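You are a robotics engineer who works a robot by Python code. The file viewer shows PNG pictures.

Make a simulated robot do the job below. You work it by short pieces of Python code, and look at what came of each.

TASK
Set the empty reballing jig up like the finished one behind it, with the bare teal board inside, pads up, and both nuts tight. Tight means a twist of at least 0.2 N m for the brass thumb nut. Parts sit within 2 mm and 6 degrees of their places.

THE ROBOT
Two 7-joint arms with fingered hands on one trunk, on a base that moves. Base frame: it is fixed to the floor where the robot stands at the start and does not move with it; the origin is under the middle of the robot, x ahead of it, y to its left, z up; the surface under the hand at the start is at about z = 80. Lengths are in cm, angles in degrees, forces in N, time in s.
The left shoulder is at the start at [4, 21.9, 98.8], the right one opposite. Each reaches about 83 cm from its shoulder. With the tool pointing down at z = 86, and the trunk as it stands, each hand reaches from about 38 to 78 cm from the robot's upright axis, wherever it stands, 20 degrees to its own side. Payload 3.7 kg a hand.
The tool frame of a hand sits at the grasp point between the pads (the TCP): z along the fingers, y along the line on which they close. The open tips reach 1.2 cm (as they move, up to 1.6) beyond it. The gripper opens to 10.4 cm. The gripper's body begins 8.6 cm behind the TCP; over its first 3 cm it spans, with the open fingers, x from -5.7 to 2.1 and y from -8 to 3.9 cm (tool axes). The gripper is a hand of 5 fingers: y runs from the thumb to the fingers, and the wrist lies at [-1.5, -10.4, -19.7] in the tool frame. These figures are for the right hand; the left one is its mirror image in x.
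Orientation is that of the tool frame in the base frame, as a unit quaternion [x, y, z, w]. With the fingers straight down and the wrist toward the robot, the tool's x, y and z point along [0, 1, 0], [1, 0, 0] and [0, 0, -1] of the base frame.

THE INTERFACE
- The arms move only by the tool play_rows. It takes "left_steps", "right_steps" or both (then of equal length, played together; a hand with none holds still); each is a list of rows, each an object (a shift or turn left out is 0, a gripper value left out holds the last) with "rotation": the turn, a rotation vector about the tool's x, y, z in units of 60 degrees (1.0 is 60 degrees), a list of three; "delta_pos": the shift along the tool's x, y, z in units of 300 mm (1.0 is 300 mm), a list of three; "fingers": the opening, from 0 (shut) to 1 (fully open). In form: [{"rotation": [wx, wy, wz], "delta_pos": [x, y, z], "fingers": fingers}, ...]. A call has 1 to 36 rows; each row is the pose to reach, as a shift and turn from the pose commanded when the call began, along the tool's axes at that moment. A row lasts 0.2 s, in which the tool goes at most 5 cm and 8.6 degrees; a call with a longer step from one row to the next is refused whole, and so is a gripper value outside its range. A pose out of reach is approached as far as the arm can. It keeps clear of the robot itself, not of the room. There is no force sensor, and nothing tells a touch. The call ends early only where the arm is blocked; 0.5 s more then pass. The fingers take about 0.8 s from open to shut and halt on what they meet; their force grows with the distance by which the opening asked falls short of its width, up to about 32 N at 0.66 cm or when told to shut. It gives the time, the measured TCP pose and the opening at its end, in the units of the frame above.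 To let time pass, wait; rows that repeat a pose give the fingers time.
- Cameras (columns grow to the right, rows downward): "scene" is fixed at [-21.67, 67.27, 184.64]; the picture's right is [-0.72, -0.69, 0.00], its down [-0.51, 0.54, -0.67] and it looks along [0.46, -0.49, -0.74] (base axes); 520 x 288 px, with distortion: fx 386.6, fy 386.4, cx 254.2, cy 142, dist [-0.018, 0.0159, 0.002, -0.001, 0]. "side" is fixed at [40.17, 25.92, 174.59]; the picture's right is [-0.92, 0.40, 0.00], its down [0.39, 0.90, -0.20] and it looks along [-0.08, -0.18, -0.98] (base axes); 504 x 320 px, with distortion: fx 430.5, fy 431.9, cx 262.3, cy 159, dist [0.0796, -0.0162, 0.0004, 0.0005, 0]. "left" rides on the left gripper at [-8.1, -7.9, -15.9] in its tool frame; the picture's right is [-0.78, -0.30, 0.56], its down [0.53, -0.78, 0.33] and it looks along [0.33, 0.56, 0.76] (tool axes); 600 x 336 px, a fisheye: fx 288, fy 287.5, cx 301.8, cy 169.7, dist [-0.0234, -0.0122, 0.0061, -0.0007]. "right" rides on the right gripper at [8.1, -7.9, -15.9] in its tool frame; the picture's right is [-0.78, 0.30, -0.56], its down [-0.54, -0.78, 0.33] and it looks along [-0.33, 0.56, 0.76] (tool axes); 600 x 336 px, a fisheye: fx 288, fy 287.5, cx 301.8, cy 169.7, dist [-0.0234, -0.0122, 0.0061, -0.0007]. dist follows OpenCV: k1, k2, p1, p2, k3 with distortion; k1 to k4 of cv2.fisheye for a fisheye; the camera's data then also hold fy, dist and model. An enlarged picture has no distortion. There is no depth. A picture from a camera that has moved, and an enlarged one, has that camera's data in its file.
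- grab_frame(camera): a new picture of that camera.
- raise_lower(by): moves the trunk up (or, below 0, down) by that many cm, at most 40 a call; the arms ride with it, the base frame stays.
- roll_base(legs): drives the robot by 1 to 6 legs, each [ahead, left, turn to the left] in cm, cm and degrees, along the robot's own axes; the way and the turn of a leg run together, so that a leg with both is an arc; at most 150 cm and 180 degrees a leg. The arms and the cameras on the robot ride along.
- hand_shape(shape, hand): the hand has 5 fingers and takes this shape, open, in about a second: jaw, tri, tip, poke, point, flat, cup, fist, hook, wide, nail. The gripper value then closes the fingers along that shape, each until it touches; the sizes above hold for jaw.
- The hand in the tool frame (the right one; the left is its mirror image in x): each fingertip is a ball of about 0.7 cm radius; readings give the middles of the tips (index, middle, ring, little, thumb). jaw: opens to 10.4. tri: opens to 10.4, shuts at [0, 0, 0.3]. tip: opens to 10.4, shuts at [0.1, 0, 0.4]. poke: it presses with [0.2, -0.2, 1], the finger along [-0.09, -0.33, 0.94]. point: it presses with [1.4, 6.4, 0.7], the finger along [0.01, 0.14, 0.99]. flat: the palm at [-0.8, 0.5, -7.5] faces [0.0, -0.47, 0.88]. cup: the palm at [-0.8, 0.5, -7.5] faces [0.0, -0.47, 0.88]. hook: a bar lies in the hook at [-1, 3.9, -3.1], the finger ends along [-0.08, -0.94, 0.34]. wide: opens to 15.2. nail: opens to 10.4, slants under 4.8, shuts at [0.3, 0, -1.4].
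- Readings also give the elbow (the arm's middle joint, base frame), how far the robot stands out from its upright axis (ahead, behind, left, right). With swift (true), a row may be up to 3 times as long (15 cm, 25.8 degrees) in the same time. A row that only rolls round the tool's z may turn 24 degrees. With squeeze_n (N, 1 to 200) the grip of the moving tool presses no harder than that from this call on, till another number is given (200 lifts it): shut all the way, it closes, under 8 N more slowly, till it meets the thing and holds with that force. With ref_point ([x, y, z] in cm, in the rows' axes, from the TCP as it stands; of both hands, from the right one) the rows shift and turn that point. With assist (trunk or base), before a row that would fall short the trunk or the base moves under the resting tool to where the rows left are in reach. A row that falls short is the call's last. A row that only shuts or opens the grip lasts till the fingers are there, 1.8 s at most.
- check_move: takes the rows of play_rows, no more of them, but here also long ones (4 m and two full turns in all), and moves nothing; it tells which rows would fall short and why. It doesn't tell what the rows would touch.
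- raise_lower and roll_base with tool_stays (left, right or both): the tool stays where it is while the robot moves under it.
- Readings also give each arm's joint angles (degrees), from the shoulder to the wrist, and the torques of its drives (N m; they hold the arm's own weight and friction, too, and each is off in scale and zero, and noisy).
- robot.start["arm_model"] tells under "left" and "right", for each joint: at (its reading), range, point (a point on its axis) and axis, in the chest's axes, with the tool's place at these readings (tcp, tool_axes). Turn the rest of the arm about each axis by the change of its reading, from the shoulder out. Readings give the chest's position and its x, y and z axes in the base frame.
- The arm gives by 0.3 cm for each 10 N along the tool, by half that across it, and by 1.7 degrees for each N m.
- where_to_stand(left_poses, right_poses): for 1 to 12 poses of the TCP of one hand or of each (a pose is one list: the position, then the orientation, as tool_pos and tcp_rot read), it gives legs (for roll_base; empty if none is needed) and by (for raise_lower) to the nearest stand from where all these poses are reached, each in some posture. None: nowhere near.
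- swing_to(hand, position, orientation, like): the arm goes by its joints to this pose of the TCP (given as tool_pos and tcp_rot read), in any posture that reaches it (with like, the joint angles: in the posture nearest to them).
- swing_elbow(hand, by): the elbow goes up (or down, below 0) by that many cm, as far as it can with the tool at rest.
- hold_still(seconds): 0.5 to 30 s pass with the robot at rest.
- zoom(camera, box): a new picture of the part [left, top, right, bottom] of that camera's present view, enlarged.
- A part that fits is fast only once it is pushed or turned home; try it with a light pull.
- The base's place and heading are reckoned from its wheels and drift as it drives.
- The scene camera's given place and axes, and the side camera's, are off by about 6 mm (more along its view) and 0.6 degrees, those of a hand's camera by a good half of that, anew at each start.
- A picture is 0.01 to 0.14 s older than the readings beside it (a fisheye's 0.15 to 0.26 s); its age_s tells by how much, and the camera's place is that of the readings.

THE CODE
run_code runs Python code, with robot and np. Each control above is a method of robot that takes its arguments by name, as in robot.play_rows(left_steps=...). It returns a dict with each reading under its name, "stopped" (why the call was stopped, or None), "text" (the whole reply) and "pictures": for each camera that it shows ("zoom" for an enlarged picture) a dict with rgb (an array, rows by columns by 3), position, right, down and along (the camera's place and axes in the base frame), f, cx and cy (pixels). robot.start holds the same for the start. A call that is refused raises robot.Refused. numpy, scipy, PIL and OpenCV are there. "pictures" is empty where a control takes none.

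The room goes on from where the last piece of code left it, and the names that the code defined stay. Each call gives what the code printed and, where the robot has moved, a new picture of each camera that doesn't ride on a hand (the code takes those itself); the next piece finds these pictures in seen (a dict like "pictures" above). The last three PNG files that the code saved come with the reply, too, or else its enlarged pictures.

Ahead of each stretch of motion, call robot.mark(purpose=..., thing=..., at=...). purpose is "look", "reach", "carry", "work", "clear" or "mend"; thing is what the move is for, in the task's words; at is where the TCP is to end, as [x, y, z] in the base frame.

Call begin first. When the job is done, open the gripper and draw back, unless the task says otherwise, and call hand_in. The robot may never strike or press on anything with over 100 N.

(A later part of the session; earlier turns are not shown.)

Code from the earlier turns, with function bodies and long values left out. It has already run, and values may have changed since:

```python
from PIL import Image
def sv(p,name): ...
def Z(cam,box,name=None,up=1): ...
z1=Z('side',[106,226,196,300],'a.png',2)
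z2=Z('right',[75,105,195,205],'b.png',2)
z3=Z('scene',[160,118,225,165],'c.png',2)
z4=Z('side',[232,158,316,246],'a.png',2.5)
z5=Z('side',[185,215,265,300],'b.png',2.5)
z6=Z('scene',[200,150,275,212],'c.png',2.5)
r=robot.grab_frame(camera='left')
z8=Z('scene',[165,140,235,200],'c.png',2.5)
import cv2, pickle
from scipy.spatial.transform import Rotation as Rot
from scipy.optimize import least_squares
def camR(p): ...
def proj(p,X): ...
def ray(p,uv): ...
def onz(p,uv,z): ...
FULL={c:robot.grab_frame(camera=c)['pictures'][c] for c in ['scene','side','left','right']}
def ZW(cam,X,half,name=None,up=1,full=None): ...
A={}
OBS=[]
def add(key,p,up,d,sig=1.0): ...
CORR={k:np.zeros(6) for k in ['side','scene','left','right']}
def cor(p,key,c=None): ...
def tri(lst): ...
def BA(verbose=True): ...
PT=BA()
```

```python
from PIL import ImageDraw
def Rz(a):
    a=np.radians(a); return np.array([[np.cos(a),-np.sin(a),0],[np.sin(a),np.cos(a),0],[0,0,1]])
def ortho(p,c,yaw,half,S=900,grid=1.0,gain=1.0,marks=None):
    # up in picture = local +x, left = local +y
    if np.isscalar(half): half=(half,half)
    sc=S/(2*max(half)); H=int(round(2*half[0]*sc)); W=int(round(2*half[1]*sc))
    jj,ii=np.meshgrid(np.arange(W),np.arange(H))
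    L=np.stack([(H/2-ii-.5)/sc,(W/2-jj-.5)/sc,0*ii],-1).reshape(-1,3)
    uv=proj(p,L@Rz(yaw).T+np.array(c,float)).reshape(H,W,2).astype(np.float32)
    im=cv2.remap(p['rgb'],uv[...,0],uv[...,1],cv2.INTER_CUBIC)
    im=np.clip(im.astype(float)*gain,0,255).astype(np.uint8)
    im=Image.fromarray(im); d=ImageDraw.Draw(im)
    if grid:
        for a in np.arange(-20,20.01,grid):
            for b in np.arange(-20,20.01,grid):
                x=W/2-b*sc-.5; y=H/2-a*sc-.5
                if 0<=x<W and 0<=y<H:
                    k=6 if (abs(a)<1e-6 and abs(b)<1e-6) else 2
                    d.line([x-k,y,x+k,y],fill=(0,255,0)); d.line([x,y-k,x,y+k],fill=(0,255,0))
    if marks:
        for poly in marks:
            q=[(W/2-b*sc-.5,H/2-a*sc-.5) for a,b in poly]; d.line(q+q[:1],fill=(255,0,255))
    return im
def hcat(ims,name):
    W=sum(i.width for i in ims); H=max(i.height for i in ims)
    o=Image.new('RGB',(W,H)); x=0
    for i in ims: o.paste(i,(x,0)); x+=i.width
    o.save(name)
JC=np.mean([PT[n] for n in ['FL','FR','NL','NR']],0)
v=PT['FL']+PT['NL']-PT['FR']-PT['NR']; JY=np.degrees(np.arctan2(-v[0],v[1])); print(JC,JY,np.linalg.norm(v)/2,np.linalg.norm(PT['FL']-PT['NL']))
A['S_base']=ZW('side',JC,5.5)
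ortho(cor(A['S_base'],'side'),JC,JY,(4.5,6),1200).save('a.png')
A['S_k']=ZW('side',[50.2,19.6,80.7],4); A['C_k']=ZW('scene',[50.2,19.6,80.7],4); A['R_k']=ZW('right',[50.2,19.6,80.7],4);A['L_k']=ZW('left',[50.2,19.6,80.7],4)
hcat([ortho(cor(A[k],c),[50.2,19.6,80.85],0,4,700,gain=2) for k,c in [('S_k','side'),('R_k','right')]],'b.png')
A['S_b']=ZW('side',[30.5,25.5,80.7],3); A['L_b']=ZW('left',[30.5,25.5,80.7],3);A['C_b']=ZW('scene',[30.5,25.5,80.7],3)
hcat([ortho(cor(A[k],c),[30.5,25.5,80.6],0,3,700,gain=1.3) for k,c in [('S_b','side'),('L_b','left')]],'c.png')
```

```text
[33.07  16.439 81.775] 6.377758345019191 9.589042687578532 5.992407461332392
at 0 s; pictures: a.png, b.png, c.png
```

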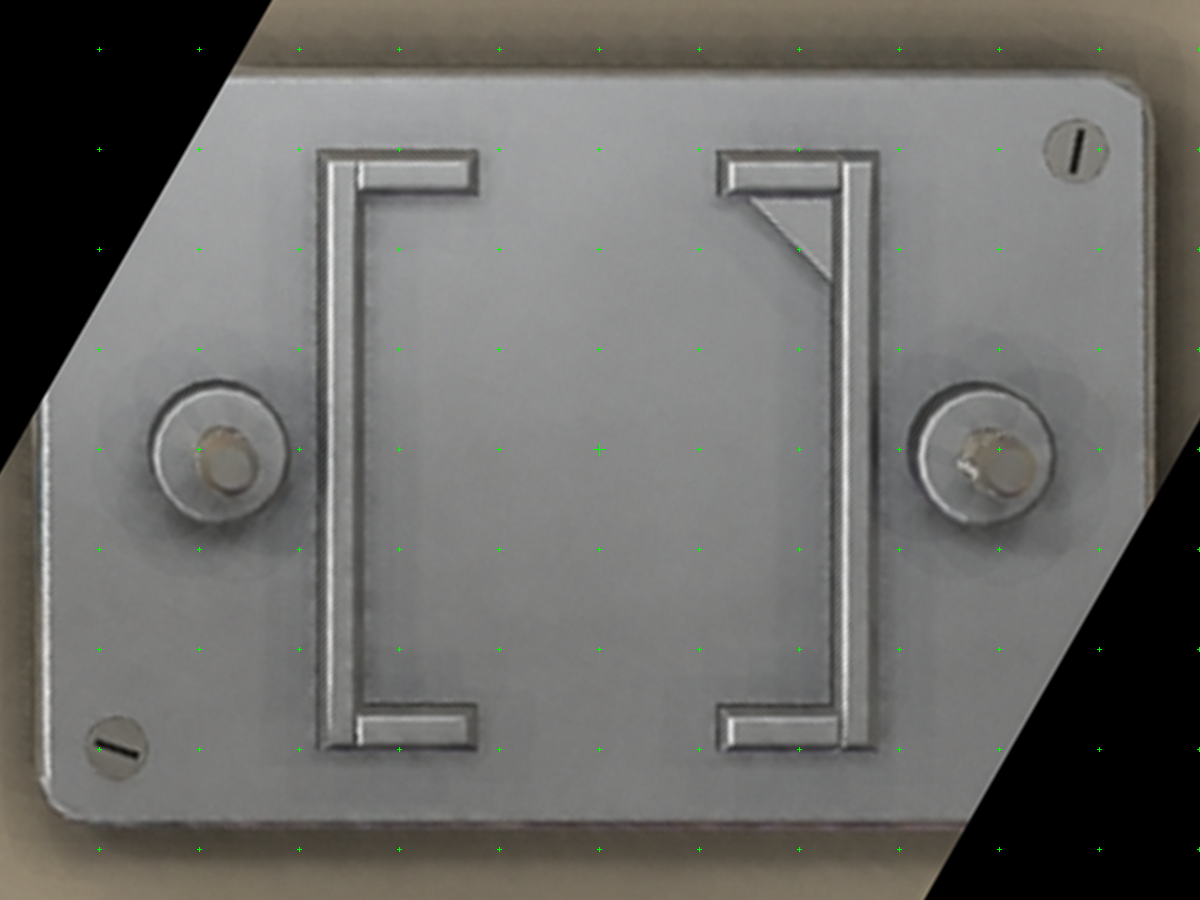

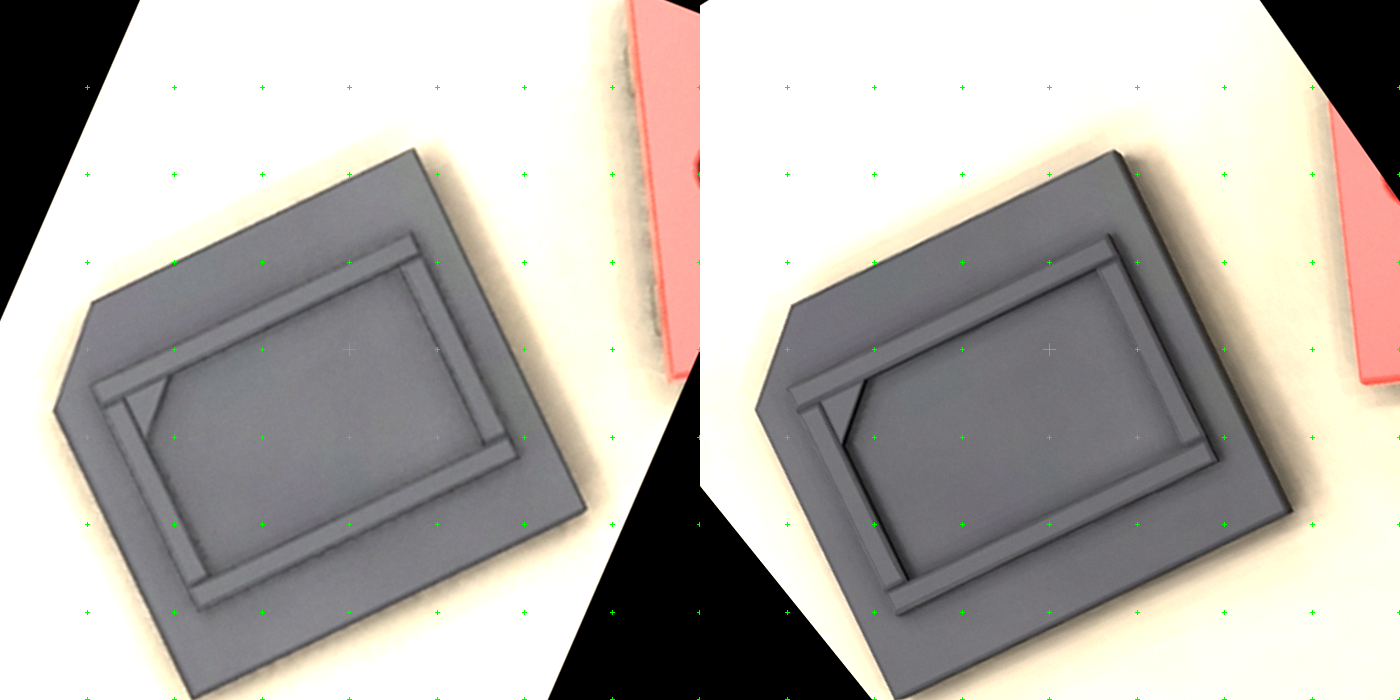

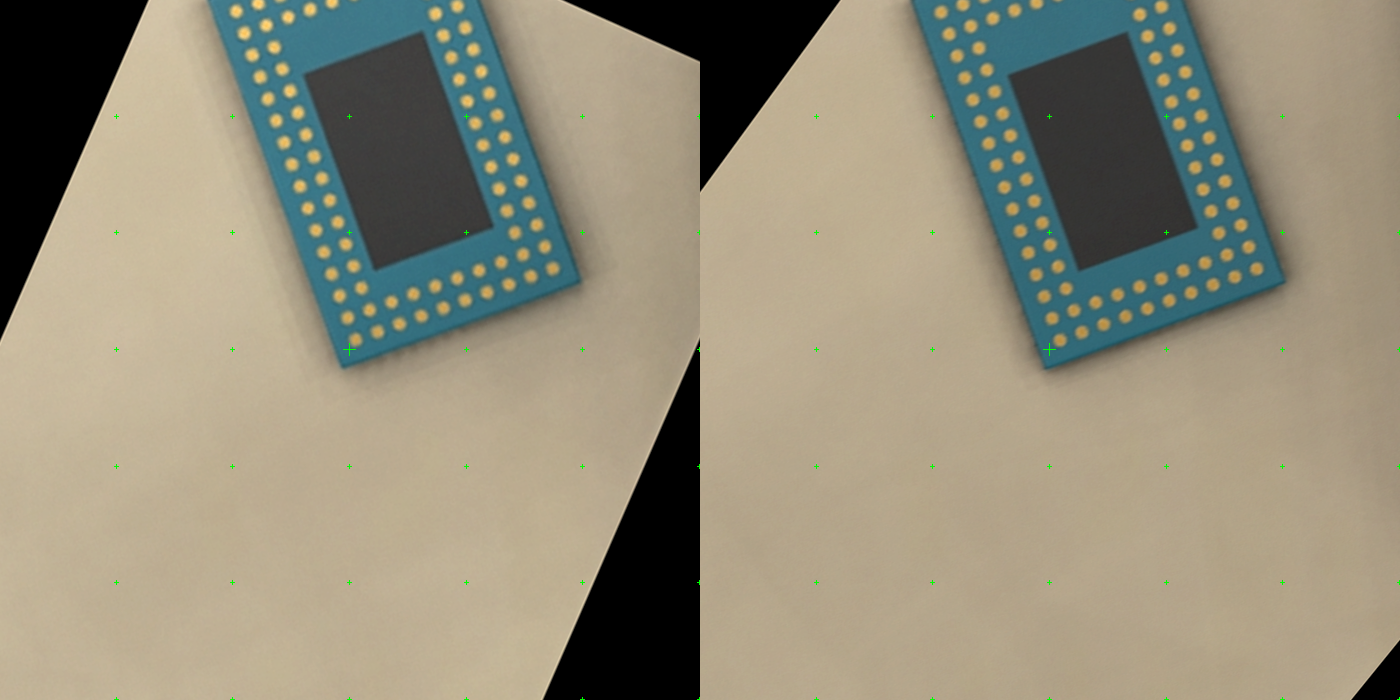

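```python
BC=np.array([32.3,25.0,80.6])
A['S_b']=ZW('side',BC,3); A['L_b']=ZW('left',BC,3);A['C_b']=ZW('scene',BC,3,'a.png',2.4)
A['C_k']=ZW('scene',[49.7,20.1,80.7],4,'b.png',2.4)
A['C_base']=ZW('scene',JC,6.5,'c.png',2.4)
for k in ['C_b','C_k','C_base']: print(A[k]['f'])
```

```text
5934.3
5934.3
3388.9
at 0 s; pictures: a.png, b.png, c.png
```

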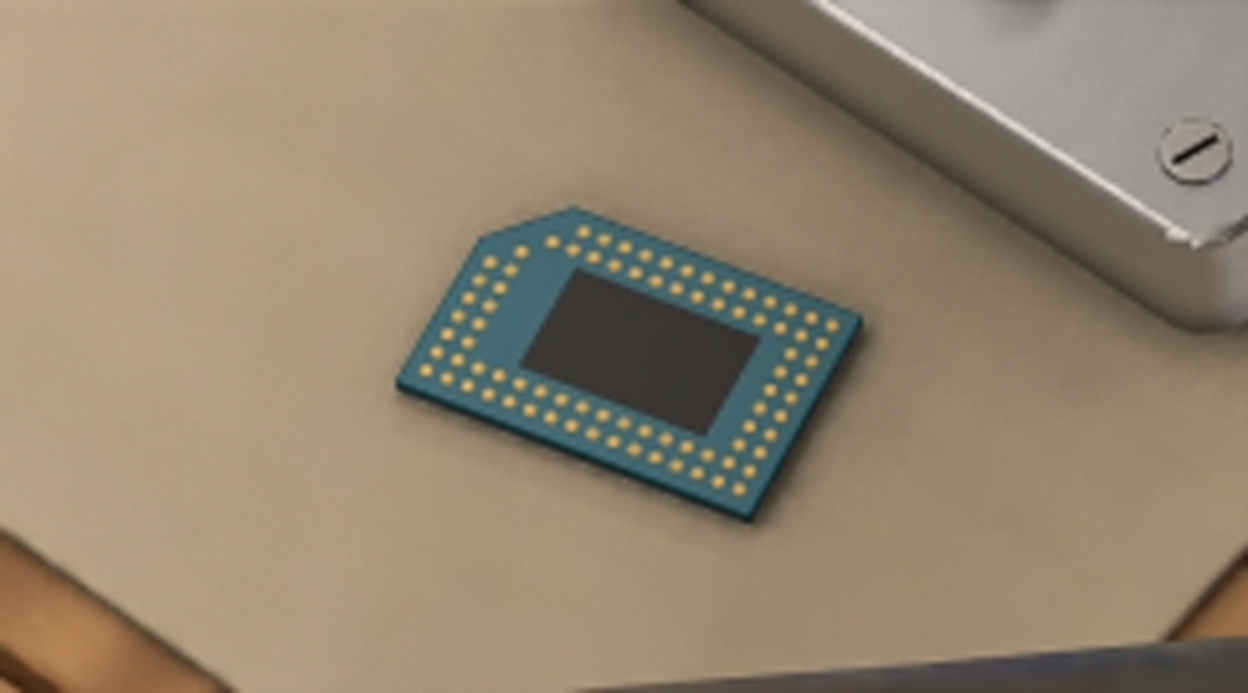

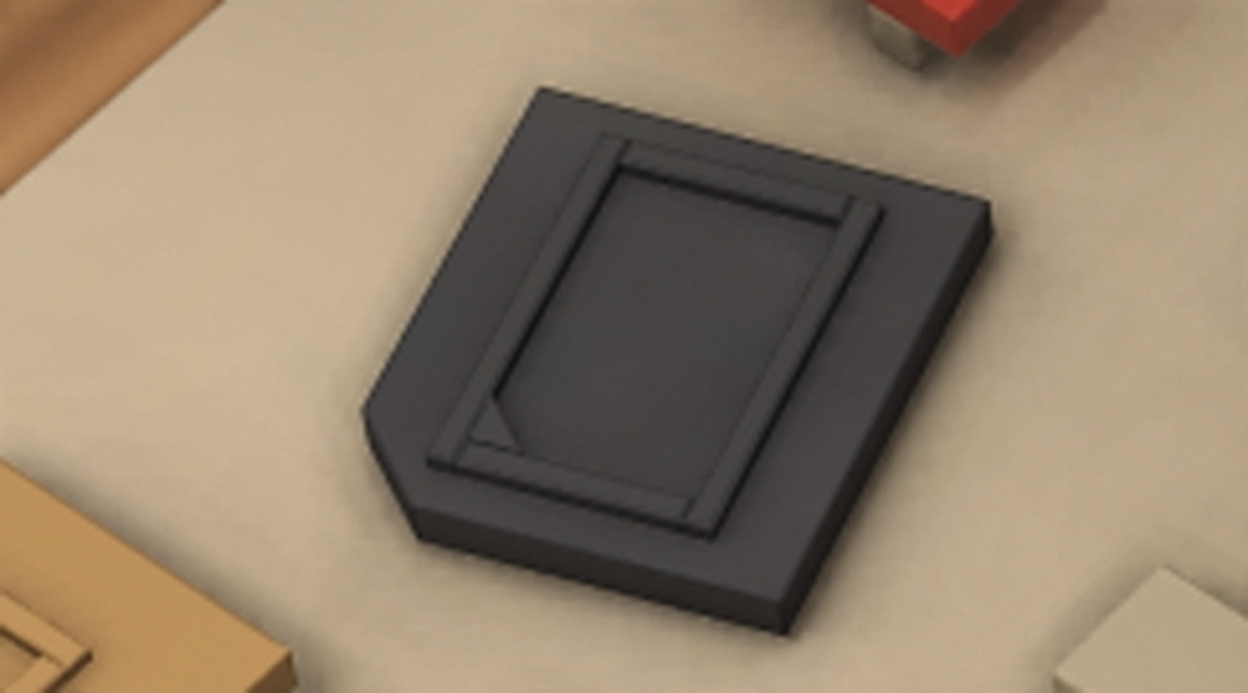

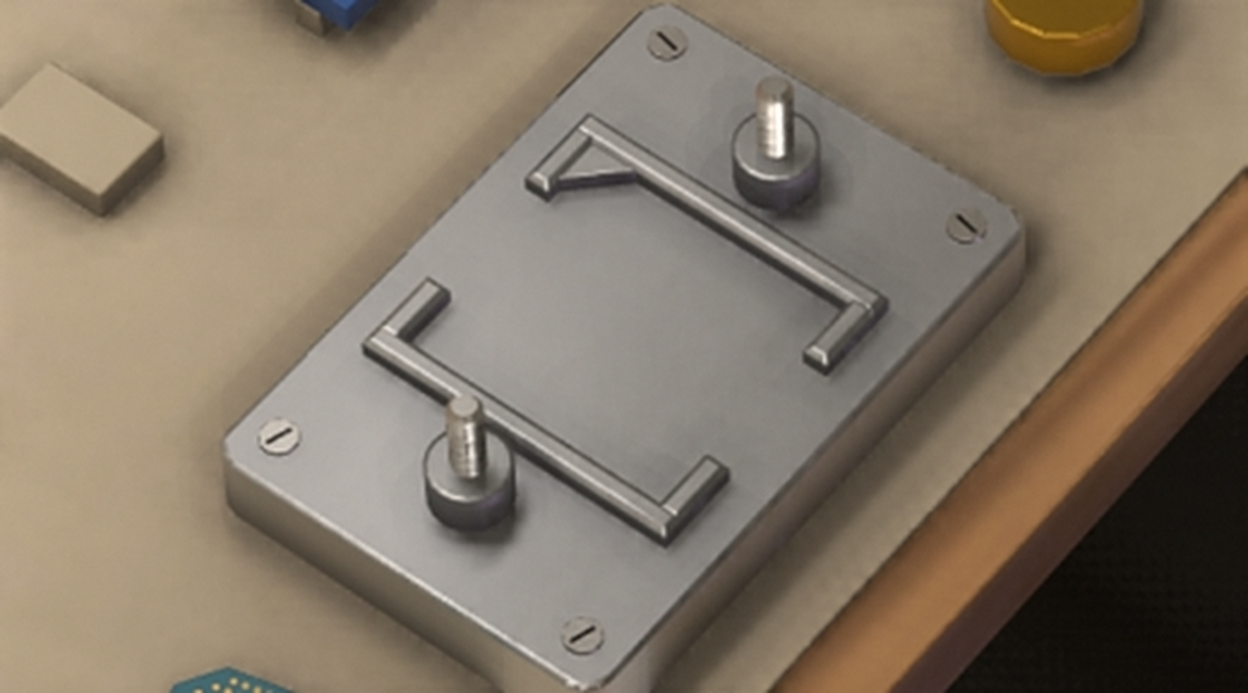

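```python
def U(uv,up): return (np.array(uv,float)+.5)/up-.5
def zof(p,uv,xy):
    d=ray(p,uv); o=np.array(p['position']); t=np.dot(np.array(xy[:2])-o[:2],d[:2])/np.dot(d[:2],d[:2]); X=o+t*d
    return X[2],np.linalg.norm(X[:2]-np.array(xy[:2]))
def J(x,y,z=0): return JC+Rz(JY)@np.array([x,y,z])
pc=cor(A['C_base'],'scene')
for n,uv,xy in [('studR top',(774,88),J(0,-3.8)),('studL top',(464,406),J(0,3.8)),('collarR',(777,146),J(0,-3.8)),('collarL',(469,466),J(0,3.8))]:
    print(n,zof(pc,U(uv,2.4),xy))
pk=cor(A['C_k'],'scene')
def opx(c,yaw,half,S,x,y):
    sc=S/(2*half); return np.array(c,float)+Rz(yaw)@np.array([(S/2-y-.5)/sc,(S/2-x-.5)/sc,0])
kc={}
for n,s_,c_ in [('a',(414,149),(541,87)),('b',(586,509),(990,202)),('c',(192,699),(780,600)),('d',(54,410),(414,503)),('e',(93,302),(363,410))]:
    X=opx([50.2,19.6,80.85],0,4,700,*s_); ps=cor(A['S_k'],'side')
    kc[n]=tri([(ps,proj(ps,X)[0]),(pk,U(c_,2.4))]); print(n,kc[n])
print('bottom',zof(pk,U((786,636),2.4),kc['c']),zof(pk,U((420,539),2.4),kc['d']),zof(pk,U((994,236),2.4),kc['b']))
print(np.linalg.norm(kc['a']-kc['b']),np.linalg.norm(kc['c']-kc['b']),np.degrees(np.arctan2(*(kc['c']-kc['b'])[1::-1])),np.degrees(np.arctan2(*(kc['a']-kc['b'])[1::-1])))
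pb=cor(A['C_b'],'scene'); ps=cor(A['S_b'],'side')
bc={}
for n,s_,c_ in [('NL',(342,367),(749,510)),('NR',(580,282),(861,315)),('pNL',(356,340),(739,489)),('pNR',(553,269),(832,325))]:
    X=opx([30.5,25.5,80.6],0,3,700,*s_)
    bc[n]=tri([(ps,proj(ps,X)[0]),(pb,U(c_,2.4))]); print(n,bc[n])
print(zof(pb,U((750,522),2.4),bc['NL']))
hcat([ortho(cor(A[k],c),[32.3,24.8,80.58],20,2.2,700,gain=1.3) for k,c in [('S_b','side'),('L_b','left')]],'a.png')
KC=(kc['a']+kc['c'])/2; print(KC)
A['S_k']=ZW('side',KC,4);A['R_k']=ZW('right',KC,4)
hcat([ortho(cor(A[k],c),KC,115.5,3,700,gain=2) for k,c in [('S_k','side'),('R_k','right')]],'b.png')
SC0=np.array([52.55,11.56,81.65])
A['S_r']=ZW('side',SC0,6);A['R_r']=ZW('right',SC0,6);A['C_r']=ZW('scene',SC0,6)
ims=[ortho(cor(A[k],c),SC0,JY,(3,5.5),1100) for k,c in [('S_r','side'),('R_r','right')]]
def vcat(ims,name):
    H=sum(i.height for i in ims); W=max(i.width for i in ims)
    o=Image.new('RGB',(W,H)); y=0
    for i in ims: o.paste(i,(0,y)); y+=i.height
    o.save(name)
vcat(ims,'c.png')
```

```text
studR top (np.float64(83.94424813103652), np.float64(0.006646539046160767))
studL top (np.float64(83.98975563882097), np.float64(0.01713832613756827))
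collarR (np.float64(82.45554553376387), np.float64(0.018096401396630265))
collarL (np.float64(82.42405196063098), np.float64(0.008897615852723006))
a [52.474 18.867 80.96 ]
b [48.36  16.892 80.944]
c [46.189 21.4   81.024]
d [49.485 22.974 81.029]
e [50.735 22.533 80.921]
bottom (np.float64(80.48442692753522), np.float64(0.014420204939462201)) (np.float64(80.49243816065808), np.float64(0.005367919217364584)) (np.float64(80.44270191265126), np.float64(0.013090803258310706))
4.563881636471094 5.004099082067058 115.708213430788 25.64653165126594
NL [30.342 25.552 80.567]
NR [31.071 23.515 80.542]
pNL [30.574 25.439 80.52 ]
pNR [31.184 23.749 80.53 ]
(np.float64(80.38241376526402), np.float64(0.01574681951413009))
[49.332 20.133 80.992]
at 0 s; pictures: a.png, b.png, c.png
```

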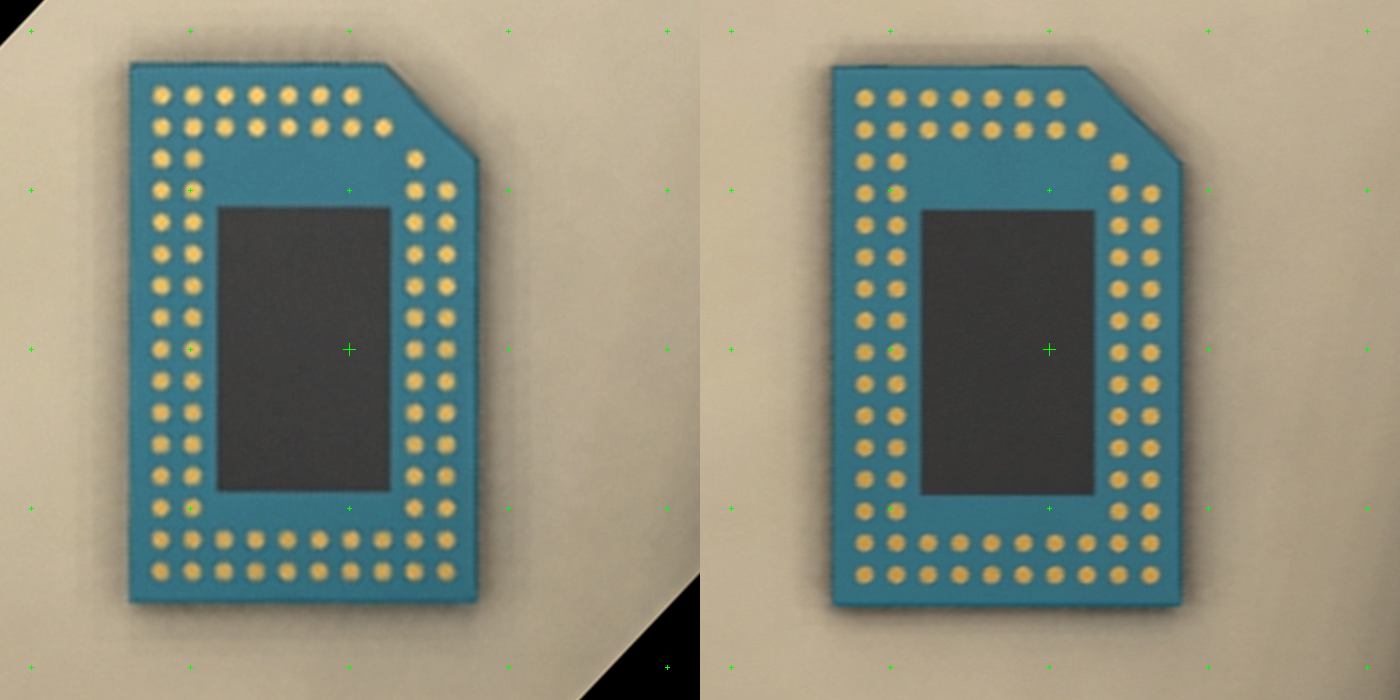

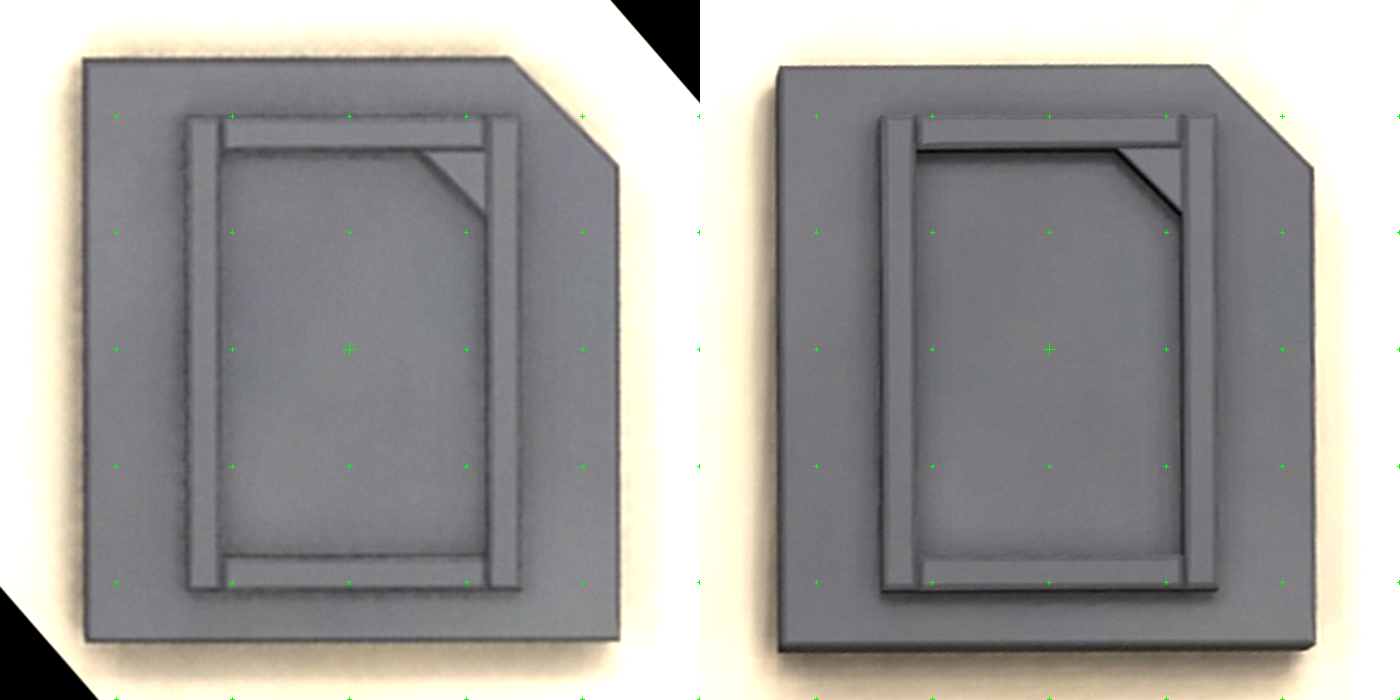

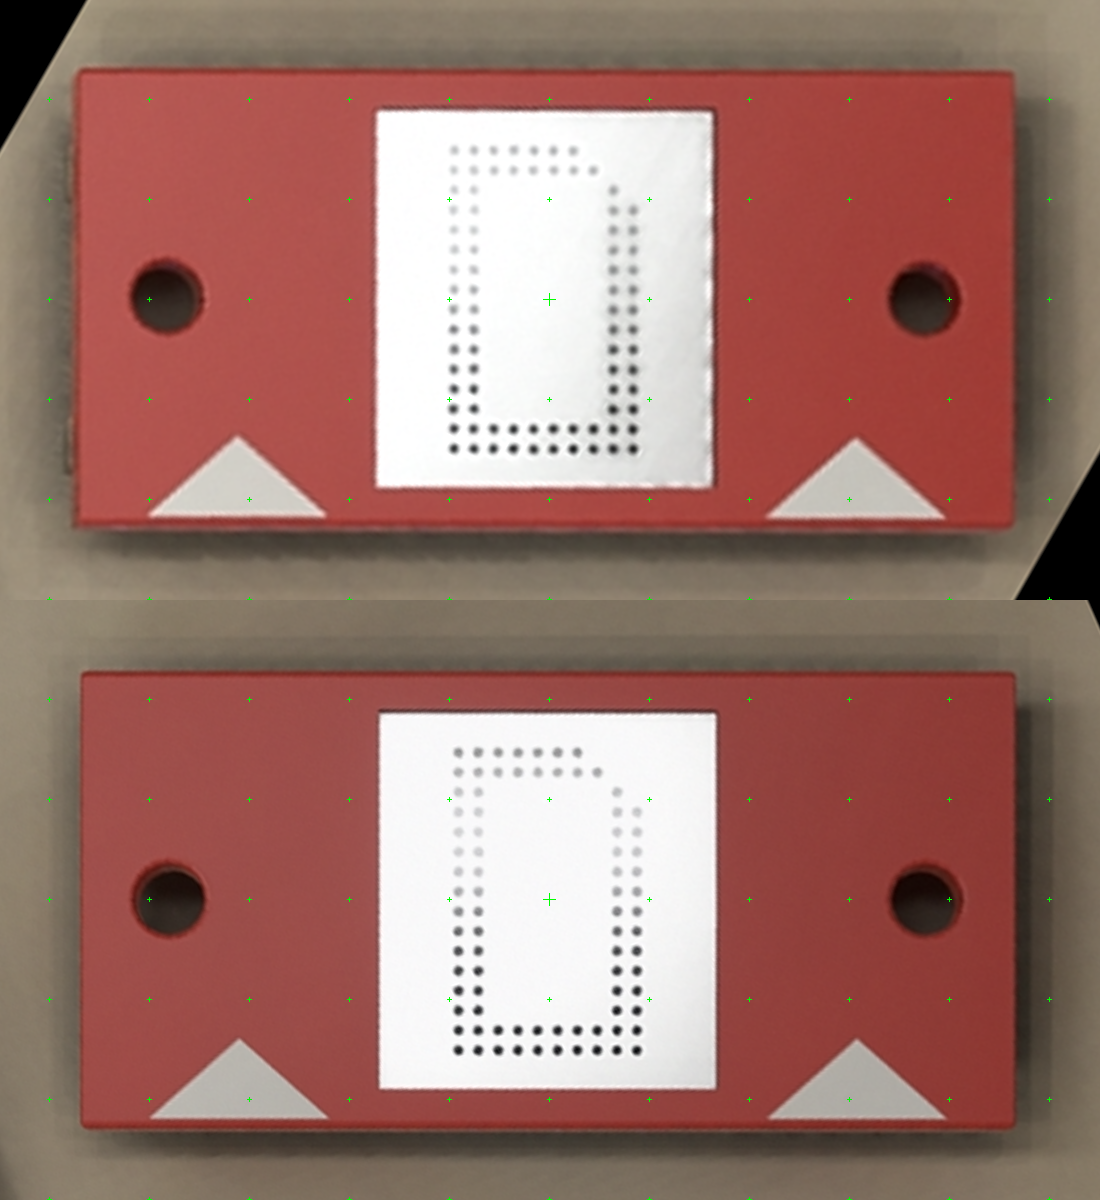

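```python
A['C_nA']=ZW('scene',PT['nA']-[0,0,.5],3); A['C_nB']=ZW('scene',PT['nB']-[0,0,.5],3); A['C_fn']=ZW('scene',PT['fnR']-[0,0,1],3); A['C_rs']=ZW('scene',PT['rhL']-[0,0,.5],3)
def I(p,up=1): 
    im=Image.fromarray(p['rgb']); return im.resize((int(im.width*up),int(im.height*up)),Image.LANCZOS)
vcat([I(A['C_nA'],2),I(A['C_nB'],2)],'a.png'); vcat([I(A['C_fn'],2),I(A['C_rs'],2)],'b.png')
A['R_fn']=ZW('right',PT['fnL']-[0,0,1],3,'c.png',1.7)
print([A[k]['rgb'].shape for k in ['C_nA','C_fn']])
```

```text
[(289, 520, 3), (289, 520, 3)]
at 0 s; pictures: a.png, b.png, c.png
```

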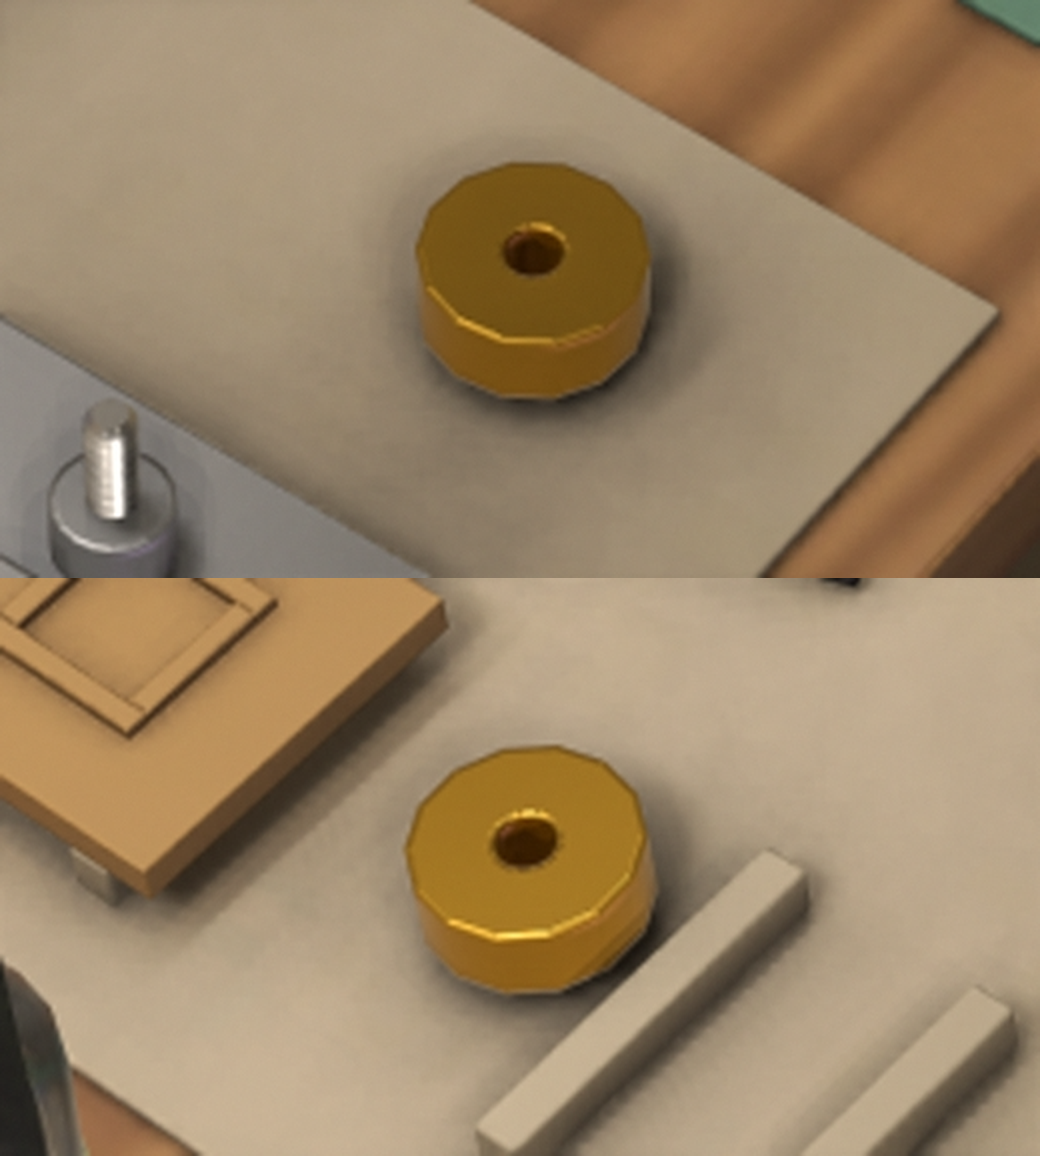

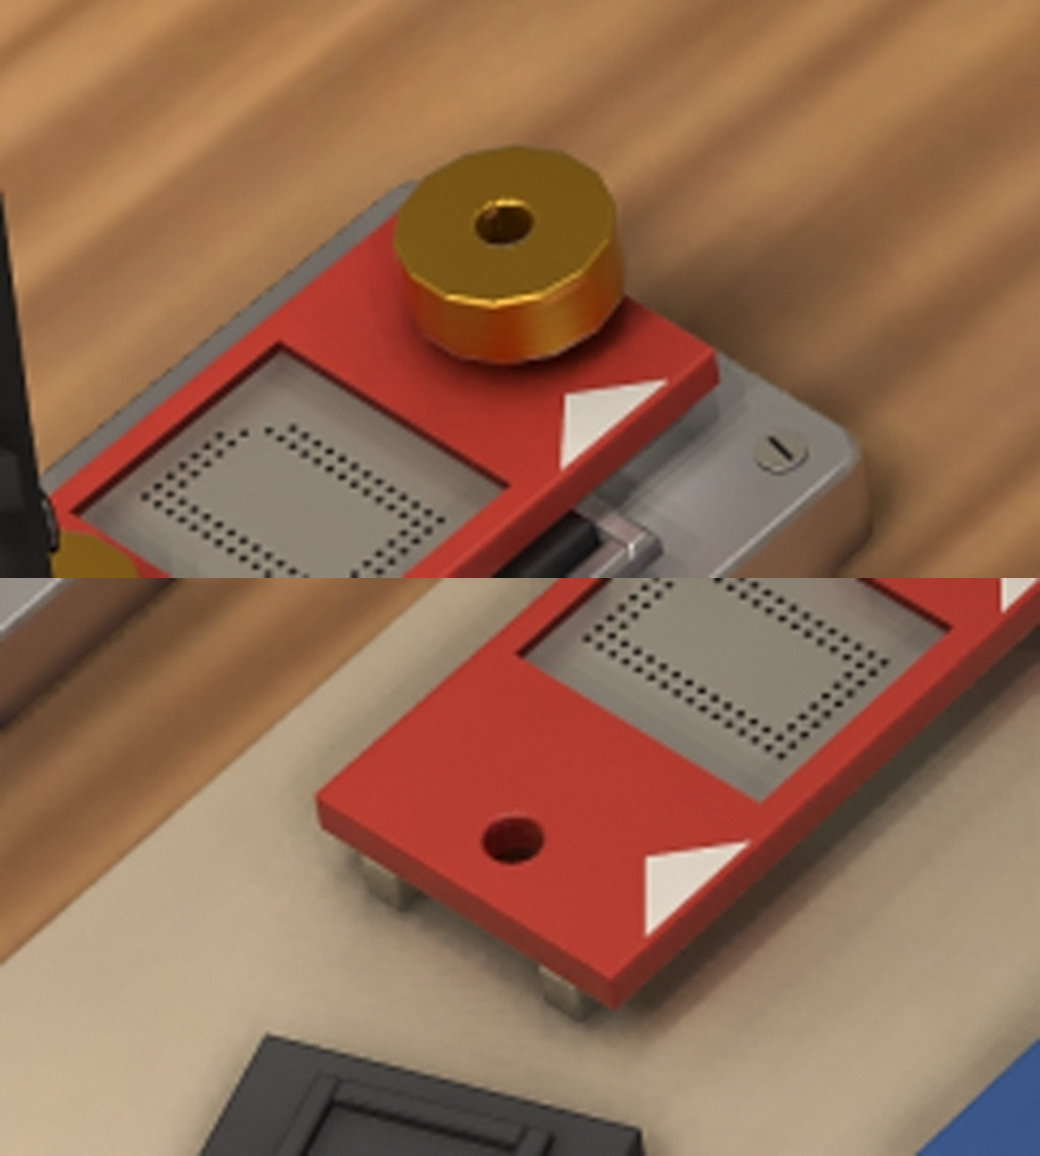

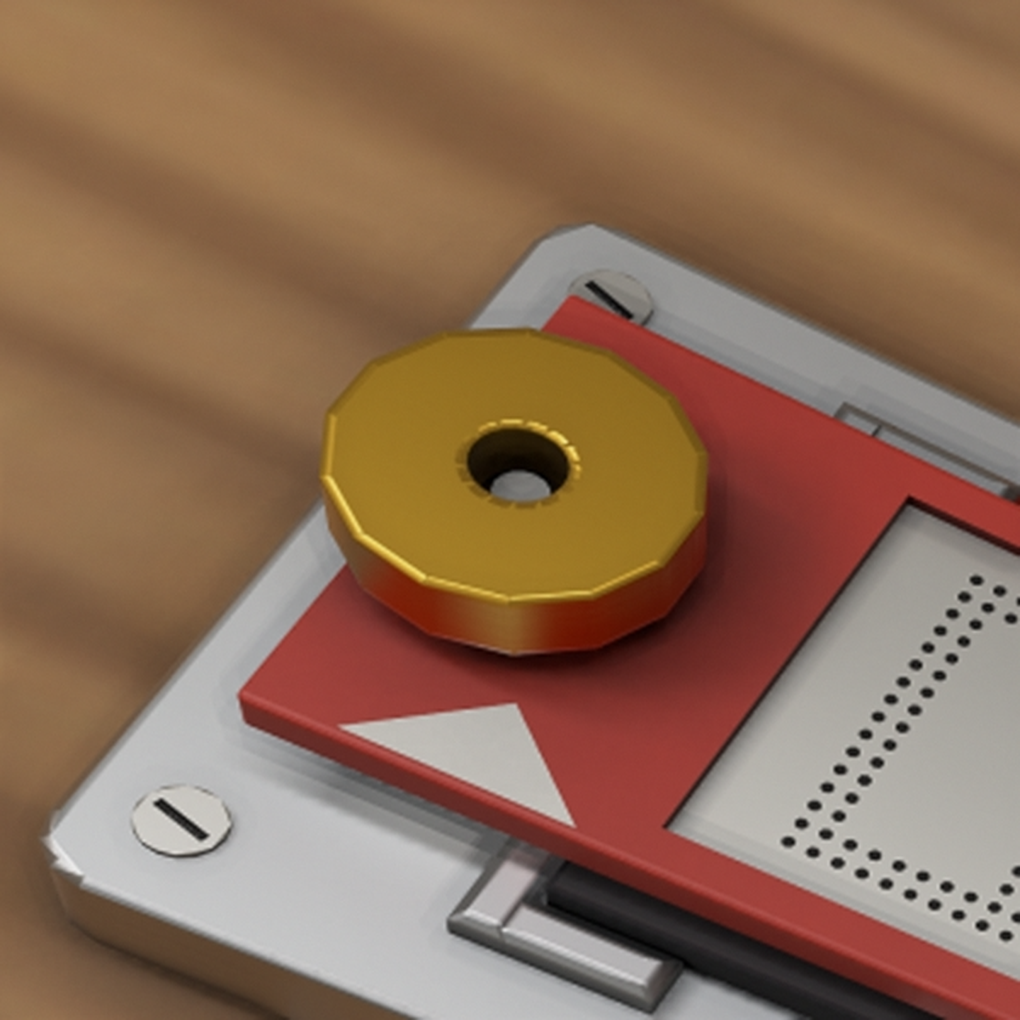

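```python
p1=cor(A['C_fn'],'scene'); p2=cor(A['R_fn'],'right'); p3=cor(A['C_rs'],'scene'); p4=cor(A['C_nA'],'scene')
# finished stencil top: triangle tips
t1=tri([(cor(z1,'side'),U((453,183),2)),(p1,U((566,396),2)),(cor(z2,'right'),U((848,711),2)),(cor(A['L_fin'],'left'),U((499,449),1.7))]); print('fin tri R',t1)
t2=tri([(cor(z1,'side'),U((571,417),2)),(p2,U((517,704),1.7)),(cor(A['L_fin'],'left'),U((182,688),1.7))]); print('fin tri L',t2)
X=onz(p1,U((714,350),2),t1[2]); print('fin stencil bottom',zof(p1,U((718,379),2),X))
X=onz(p3,U((612,976-578),2),81.63); print('stencil bottom',zof(p3,U((614,1008-578),2),X))
X=onz(p1,U((502,303),2),84.5); print('fin nut bottom',zof(p1,U((505,363),2),X))
X=onz(p4,U((530,341),2),81.79); print('nut bottom',zof(p4,U((532,399),2),X), np.linalg.norm(onz(p4,U((416,255),2),81.79)-onz(p4,U((650,252),2),81.79)))
print('stud top fin', zof(p2,U((521,492),1.7),PT['fnL']))
print('mat corner', tri([(p4,U((999,313),2)),(cor(A['R_base'],'right'),U((793,540),1.7))]))
A['S_nA']=ZW('side',PT['nA'],3);A['S_nB']=ZW('side',PT['nB'],3)
hcat([ortho(cor(A['S_nA'],'side'),PT['nA'],0,2.5,600),ortho(cor(A['S_nB'],'side'),PT['nB'],0,2.5,600)],'a.png')
def RT(yaw):  # tool pointing down; yaw = heading of tool y (thumb->fingers)
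    return Rz(yaw)@np.array([[0,1,0],[1,0,0],[0,0,-1.]])
def quat(R): return Rot.from_matrix(R).as_quat().tolist()
for hand in ['left','right']:
  for yaw in [-150,-120,-90,-60,-30,0,30,60,90,120,150,180]:
    r=robot.where_to_stand(**{hand+'_poses':[[33,16.4,83]+quat(RT(yaw))]})
    print(hand,yaw,r['text'][:200].replace('\n',' | '))
```

```text
fin tri R [61.353 16.434 82.957]
fin tri L [60.656 22.578 83.022]
fin stencil bottom (np.float64(82.4624854452367), np.float64(0.01594169729684472))
stencil bottom (np.float64(81.07180711529574), np.float64(0.028729359446762536))
fin nut bottom (np.float64(83.51062234206624), np.float64(0.1041613285832981))
nut bottom (np.float64(80.75523041990823), np.float64(0.033768773725183776)) 2.580635264633374
stud top fin (np.float64(83.9398519566908), np.float64(0.01008343963621886))
mat corner [29.354  2.764 80.207]
left -150 legs: [] | by: 0.0
left -120 legs: [] | by: 0.0
left -90 legs: [] | by: 0.0
left -60 legs: [] | by: 0.0
left -30 legs: [] | by: -10.0
left 0 legs: [] | by: -10.0
left 30 legs: [] | by: -10.0
left 60 legs: [] | by: 0.0
left 90 legs: [] | by: 0.0
left 120 legs: [] | by: 0.0
left 150 legs: [] | by: 0.0
left 180 legs: [] | by: 0.0
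right -150 legs: [[7.5, 7.5, 0.0]] | by: 0.0
right -120 legs: [[7.5, 7.5, 0.0]] | by: 0.0
right -90 legs: [[7.5, 7.5, 0.0]] | by: 0.0
right -60 legs: [[0.0, 7.5, 0.0]] | by: 0.0
right -30 legs: [] | by: 0.0
right 0 legs: [] | by: 0.0
right 30 legs: [] | by: 0.0
right 60 legs: [] | by: 0.0
right 90 legs: [] | by: 0.0
right 120 legs: [] | by: 0.0
right 150 legs: [[0.0, 7.5, 0.0]] | by: 0.0
right 180 legs: [[7.5, 7.5, 0.0]] | by: 0.0
at 0 s; pictures: scene, side, a.png
```

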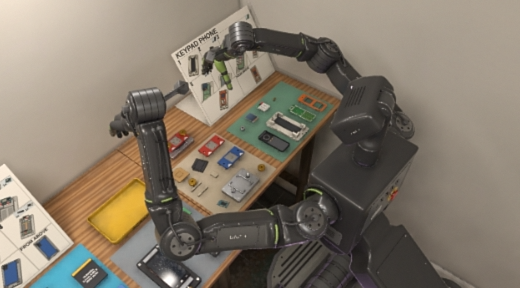

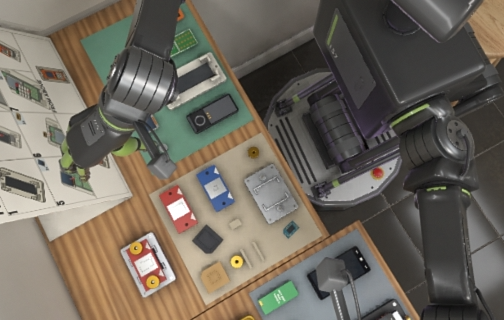

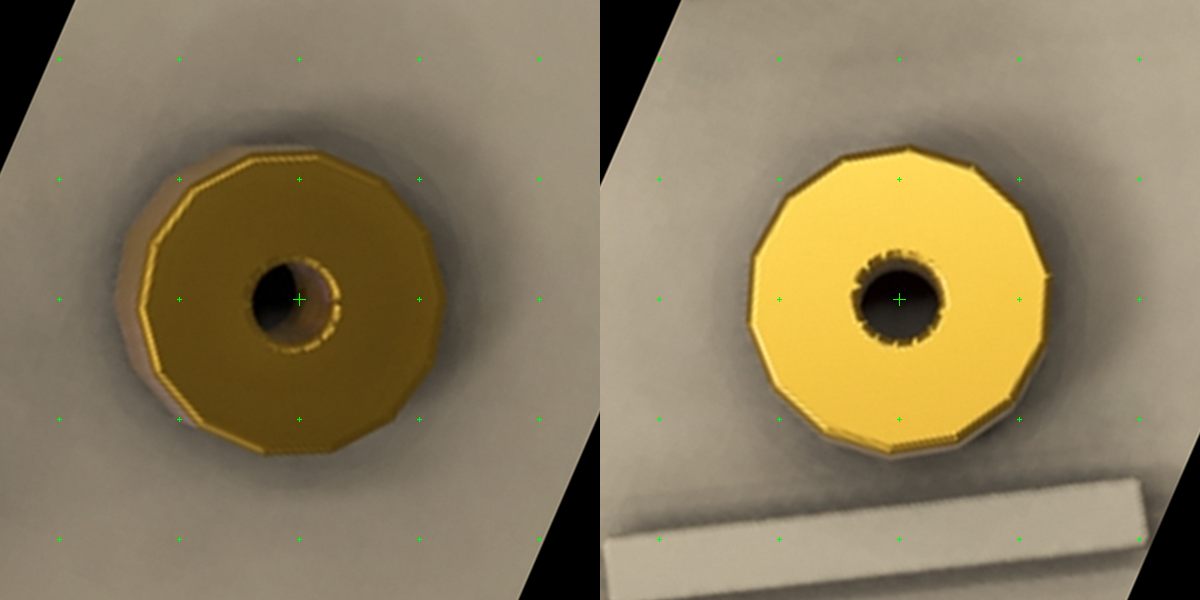

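```python
AM=robot.start['arm_model']
def FK(hand,q,full=False):
    m=AM[hand]; R=np.eye(3); t=np.zeros(3); P=[];Ax=[]
    for i in range(7):
        a=np.array(m['axis'][i]); a=a/np.linalg.norm(a); p=np.array(m['point'][i])
        P.append(R@p+t); Ax.append(R@a)
        Ri=Rot.from_rotvec(a*np.radians(q[i]-m['at'][i])).as_matrix()
        t=R@(p-Ri@p)+t; R=R@Ri
    T=R@np.array(m['tcp'])+t; Rt=R@np.array(m['tool_axes']).T
    return (T,Rt,np.array(P),np.array(Ax)) if full else (T,Rt)
def IK(hand,pos,R,q0,chest=np.array([0.17,0.14,98.67]),it=60):
    q=np.array(q0,float); rg=np.array(AM[hand]['range']); mid=rg.mean(1); hw=(rg[:,1]-rg[:,0])/2
    for k in range(it):
        T,Rt,P,Ax=FK(hand,q,True)
        e=np.r_[(np.array(pos)-chest-T)/20,Rot.from_matrix(R@Rt.T).as_rotvec()]
        Jm=np.vstack([np.cross(Ax,T-P).T/20,Ax.T])
        Ji=Jm.T@np.linalg.inv(Jm@Jm.T+1e-4*np.eye(6))
        u=(q-mid)/hw; g=-u**7*0.1
        dq=np.degrees(Ji@e+(np.eye(7)-Ji@Jm)@g*(k<it-8)); dq*=min(1,10/ (np.abs(dq).max()+1e-9))
        q=np.clip(q+dq,rg[:,0],rg[:,1])
    return q,np.linalg.norm(e)
for hand,y0 in [('right',0),('left',-60)]:
  for pos in [J(0,0,2.5)]:
    q=np.array(AM[hand]['at']); p0=np.array(robot.start[hand+'_tool_pos'])
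    for s in np.linspace(0,1,10): q,e=IK(hand,p0+(pos-p0)*s,RT(y0*s),q)
    for sgn in (1,-1):
        qq=q.copy()
        for yaw in range(y0,y0+sgn*220,sgn*15):
            qq,e=IK(hand,pos,RT(yaw),qq); print(hand,yaw,np.round(qq),round(e,3),np.round(FK(hand,qq,True)[2][3]+[0,0,98.7]))
            if e>0.02: break
```

```text
right 0 [120. -15. -99. 102. -98.  84. -62.] 0.0 [ 30. -12. 114.]
right 15 [ 118.  -10.  -98.  107. -104.   78.  -74.] 0.0 [ 31. -15. 113.]
right 30 [ 115.   -5.  -97.  110. -108.   71.  -88.] 0.0 [ 33. -17. 112.]
right 45 [ 111.   -0.  -97.  111. -109.   63. -104.] 0.0 [ 33. -20. 110.]
right 60 [ 109.    3.  -96.  110. -104.   55. -124.] 0.0 [ 34. -22. 109.]
right 75 [ 106.    6.  -95.  106.  -94.   49. -148.] 0.0 [ 34. -23. 107.]
right 90 [  94.    6.  -85.  101.  -89.   58. -172.] 0.016 [ 36. -23. 101.]
right 105 [  81.    1.  -70.   94.  -89.   74. -172.] 0.399 [ 35. -21.  94.]
right 0 [120. -15. -99. 102. -98.  84. -62.] 0.0 [ 30. -12. 114.]
right -15 [ 122.  -20. -100.   95.  -91.   90.  -52.] 0.0 [ 29.  -9. 114.]
right -30 [ 121.  -23. -100.   88.  -84.   97.  -43.] 0.056 [ 28.  -8. 113.]
left -60 [ 90.  73. -78. 137.  96. -62.   6.] 0.0 [15. 51. 99.]
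left -45 [ 91.  73. -77. 143.  85. -65.  28.] 0.0 [ 15.  51. 100.]
left -30 [ 93.  70. -78. 144.  75. -72.  51.] 0.097 [ 17.  51. 100.]
left -60 [ 90.  73. -78. 137.  96. -62.   6.] 0.0 [15. 51. 99.]
left -75 [ 87.  71. -75. 132. 107. -64. -15.] 0.0 [16. 51. 99.]
left -90 [ 84.  67. -72. 126. 115. -70. -33.] 0.0 [18. 50. 98.]
left -105 [ 82.  62. -69. 120. 120. -78. -47.] 0.0 [20. 49. 97.]
left -120 [ 82.  57. -70. 115. 124. -86. -60.] 0.0 [22. 47. 97.]
left -135 [ 86.  53. -75. 111. 128. -92. -73.] 0.0 [24. 46. 98.]
left -150 [ 92.  49. -83. 108. 131. -96. -86.] 0.0 [ 26.  44. 100.]
left -165 [  99.   44.  -92.  106.  134. -100. -100.] 0.0 [ 28.  42. 103.]
left -180 [ 105.   39. -100.  105.  135. -102. -113.] 0.0 [ 29.  40. 105.]
left -195 [ 110.   35. -106.  105.  134. -105. -126.] 0.0 [ 30.  38. 108.]
left -210 [ 113.   31. -109.  107.  132. -106. -138.] 0.0 [ 30.  36. 109.]
left -225 [ 116.   28. -111.  110.  128. -108. -149.] 0.0 [ 30.  35. 111.]
left -240 [ 117.   26. -111.  114.  123. -108. -160.] 0.0 [ 30.  34. 112.]
left -255 [ 118.   26. -110.  119.  117. -109. -169.] 0.0 [ 30.  34. 112.]
left -270 [ 111.   28. -101.  124.  107. -115. -172.] 0.087 [ 31.  35. 109.]
at 0 s; pictures: none, as the robot has not moved
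```

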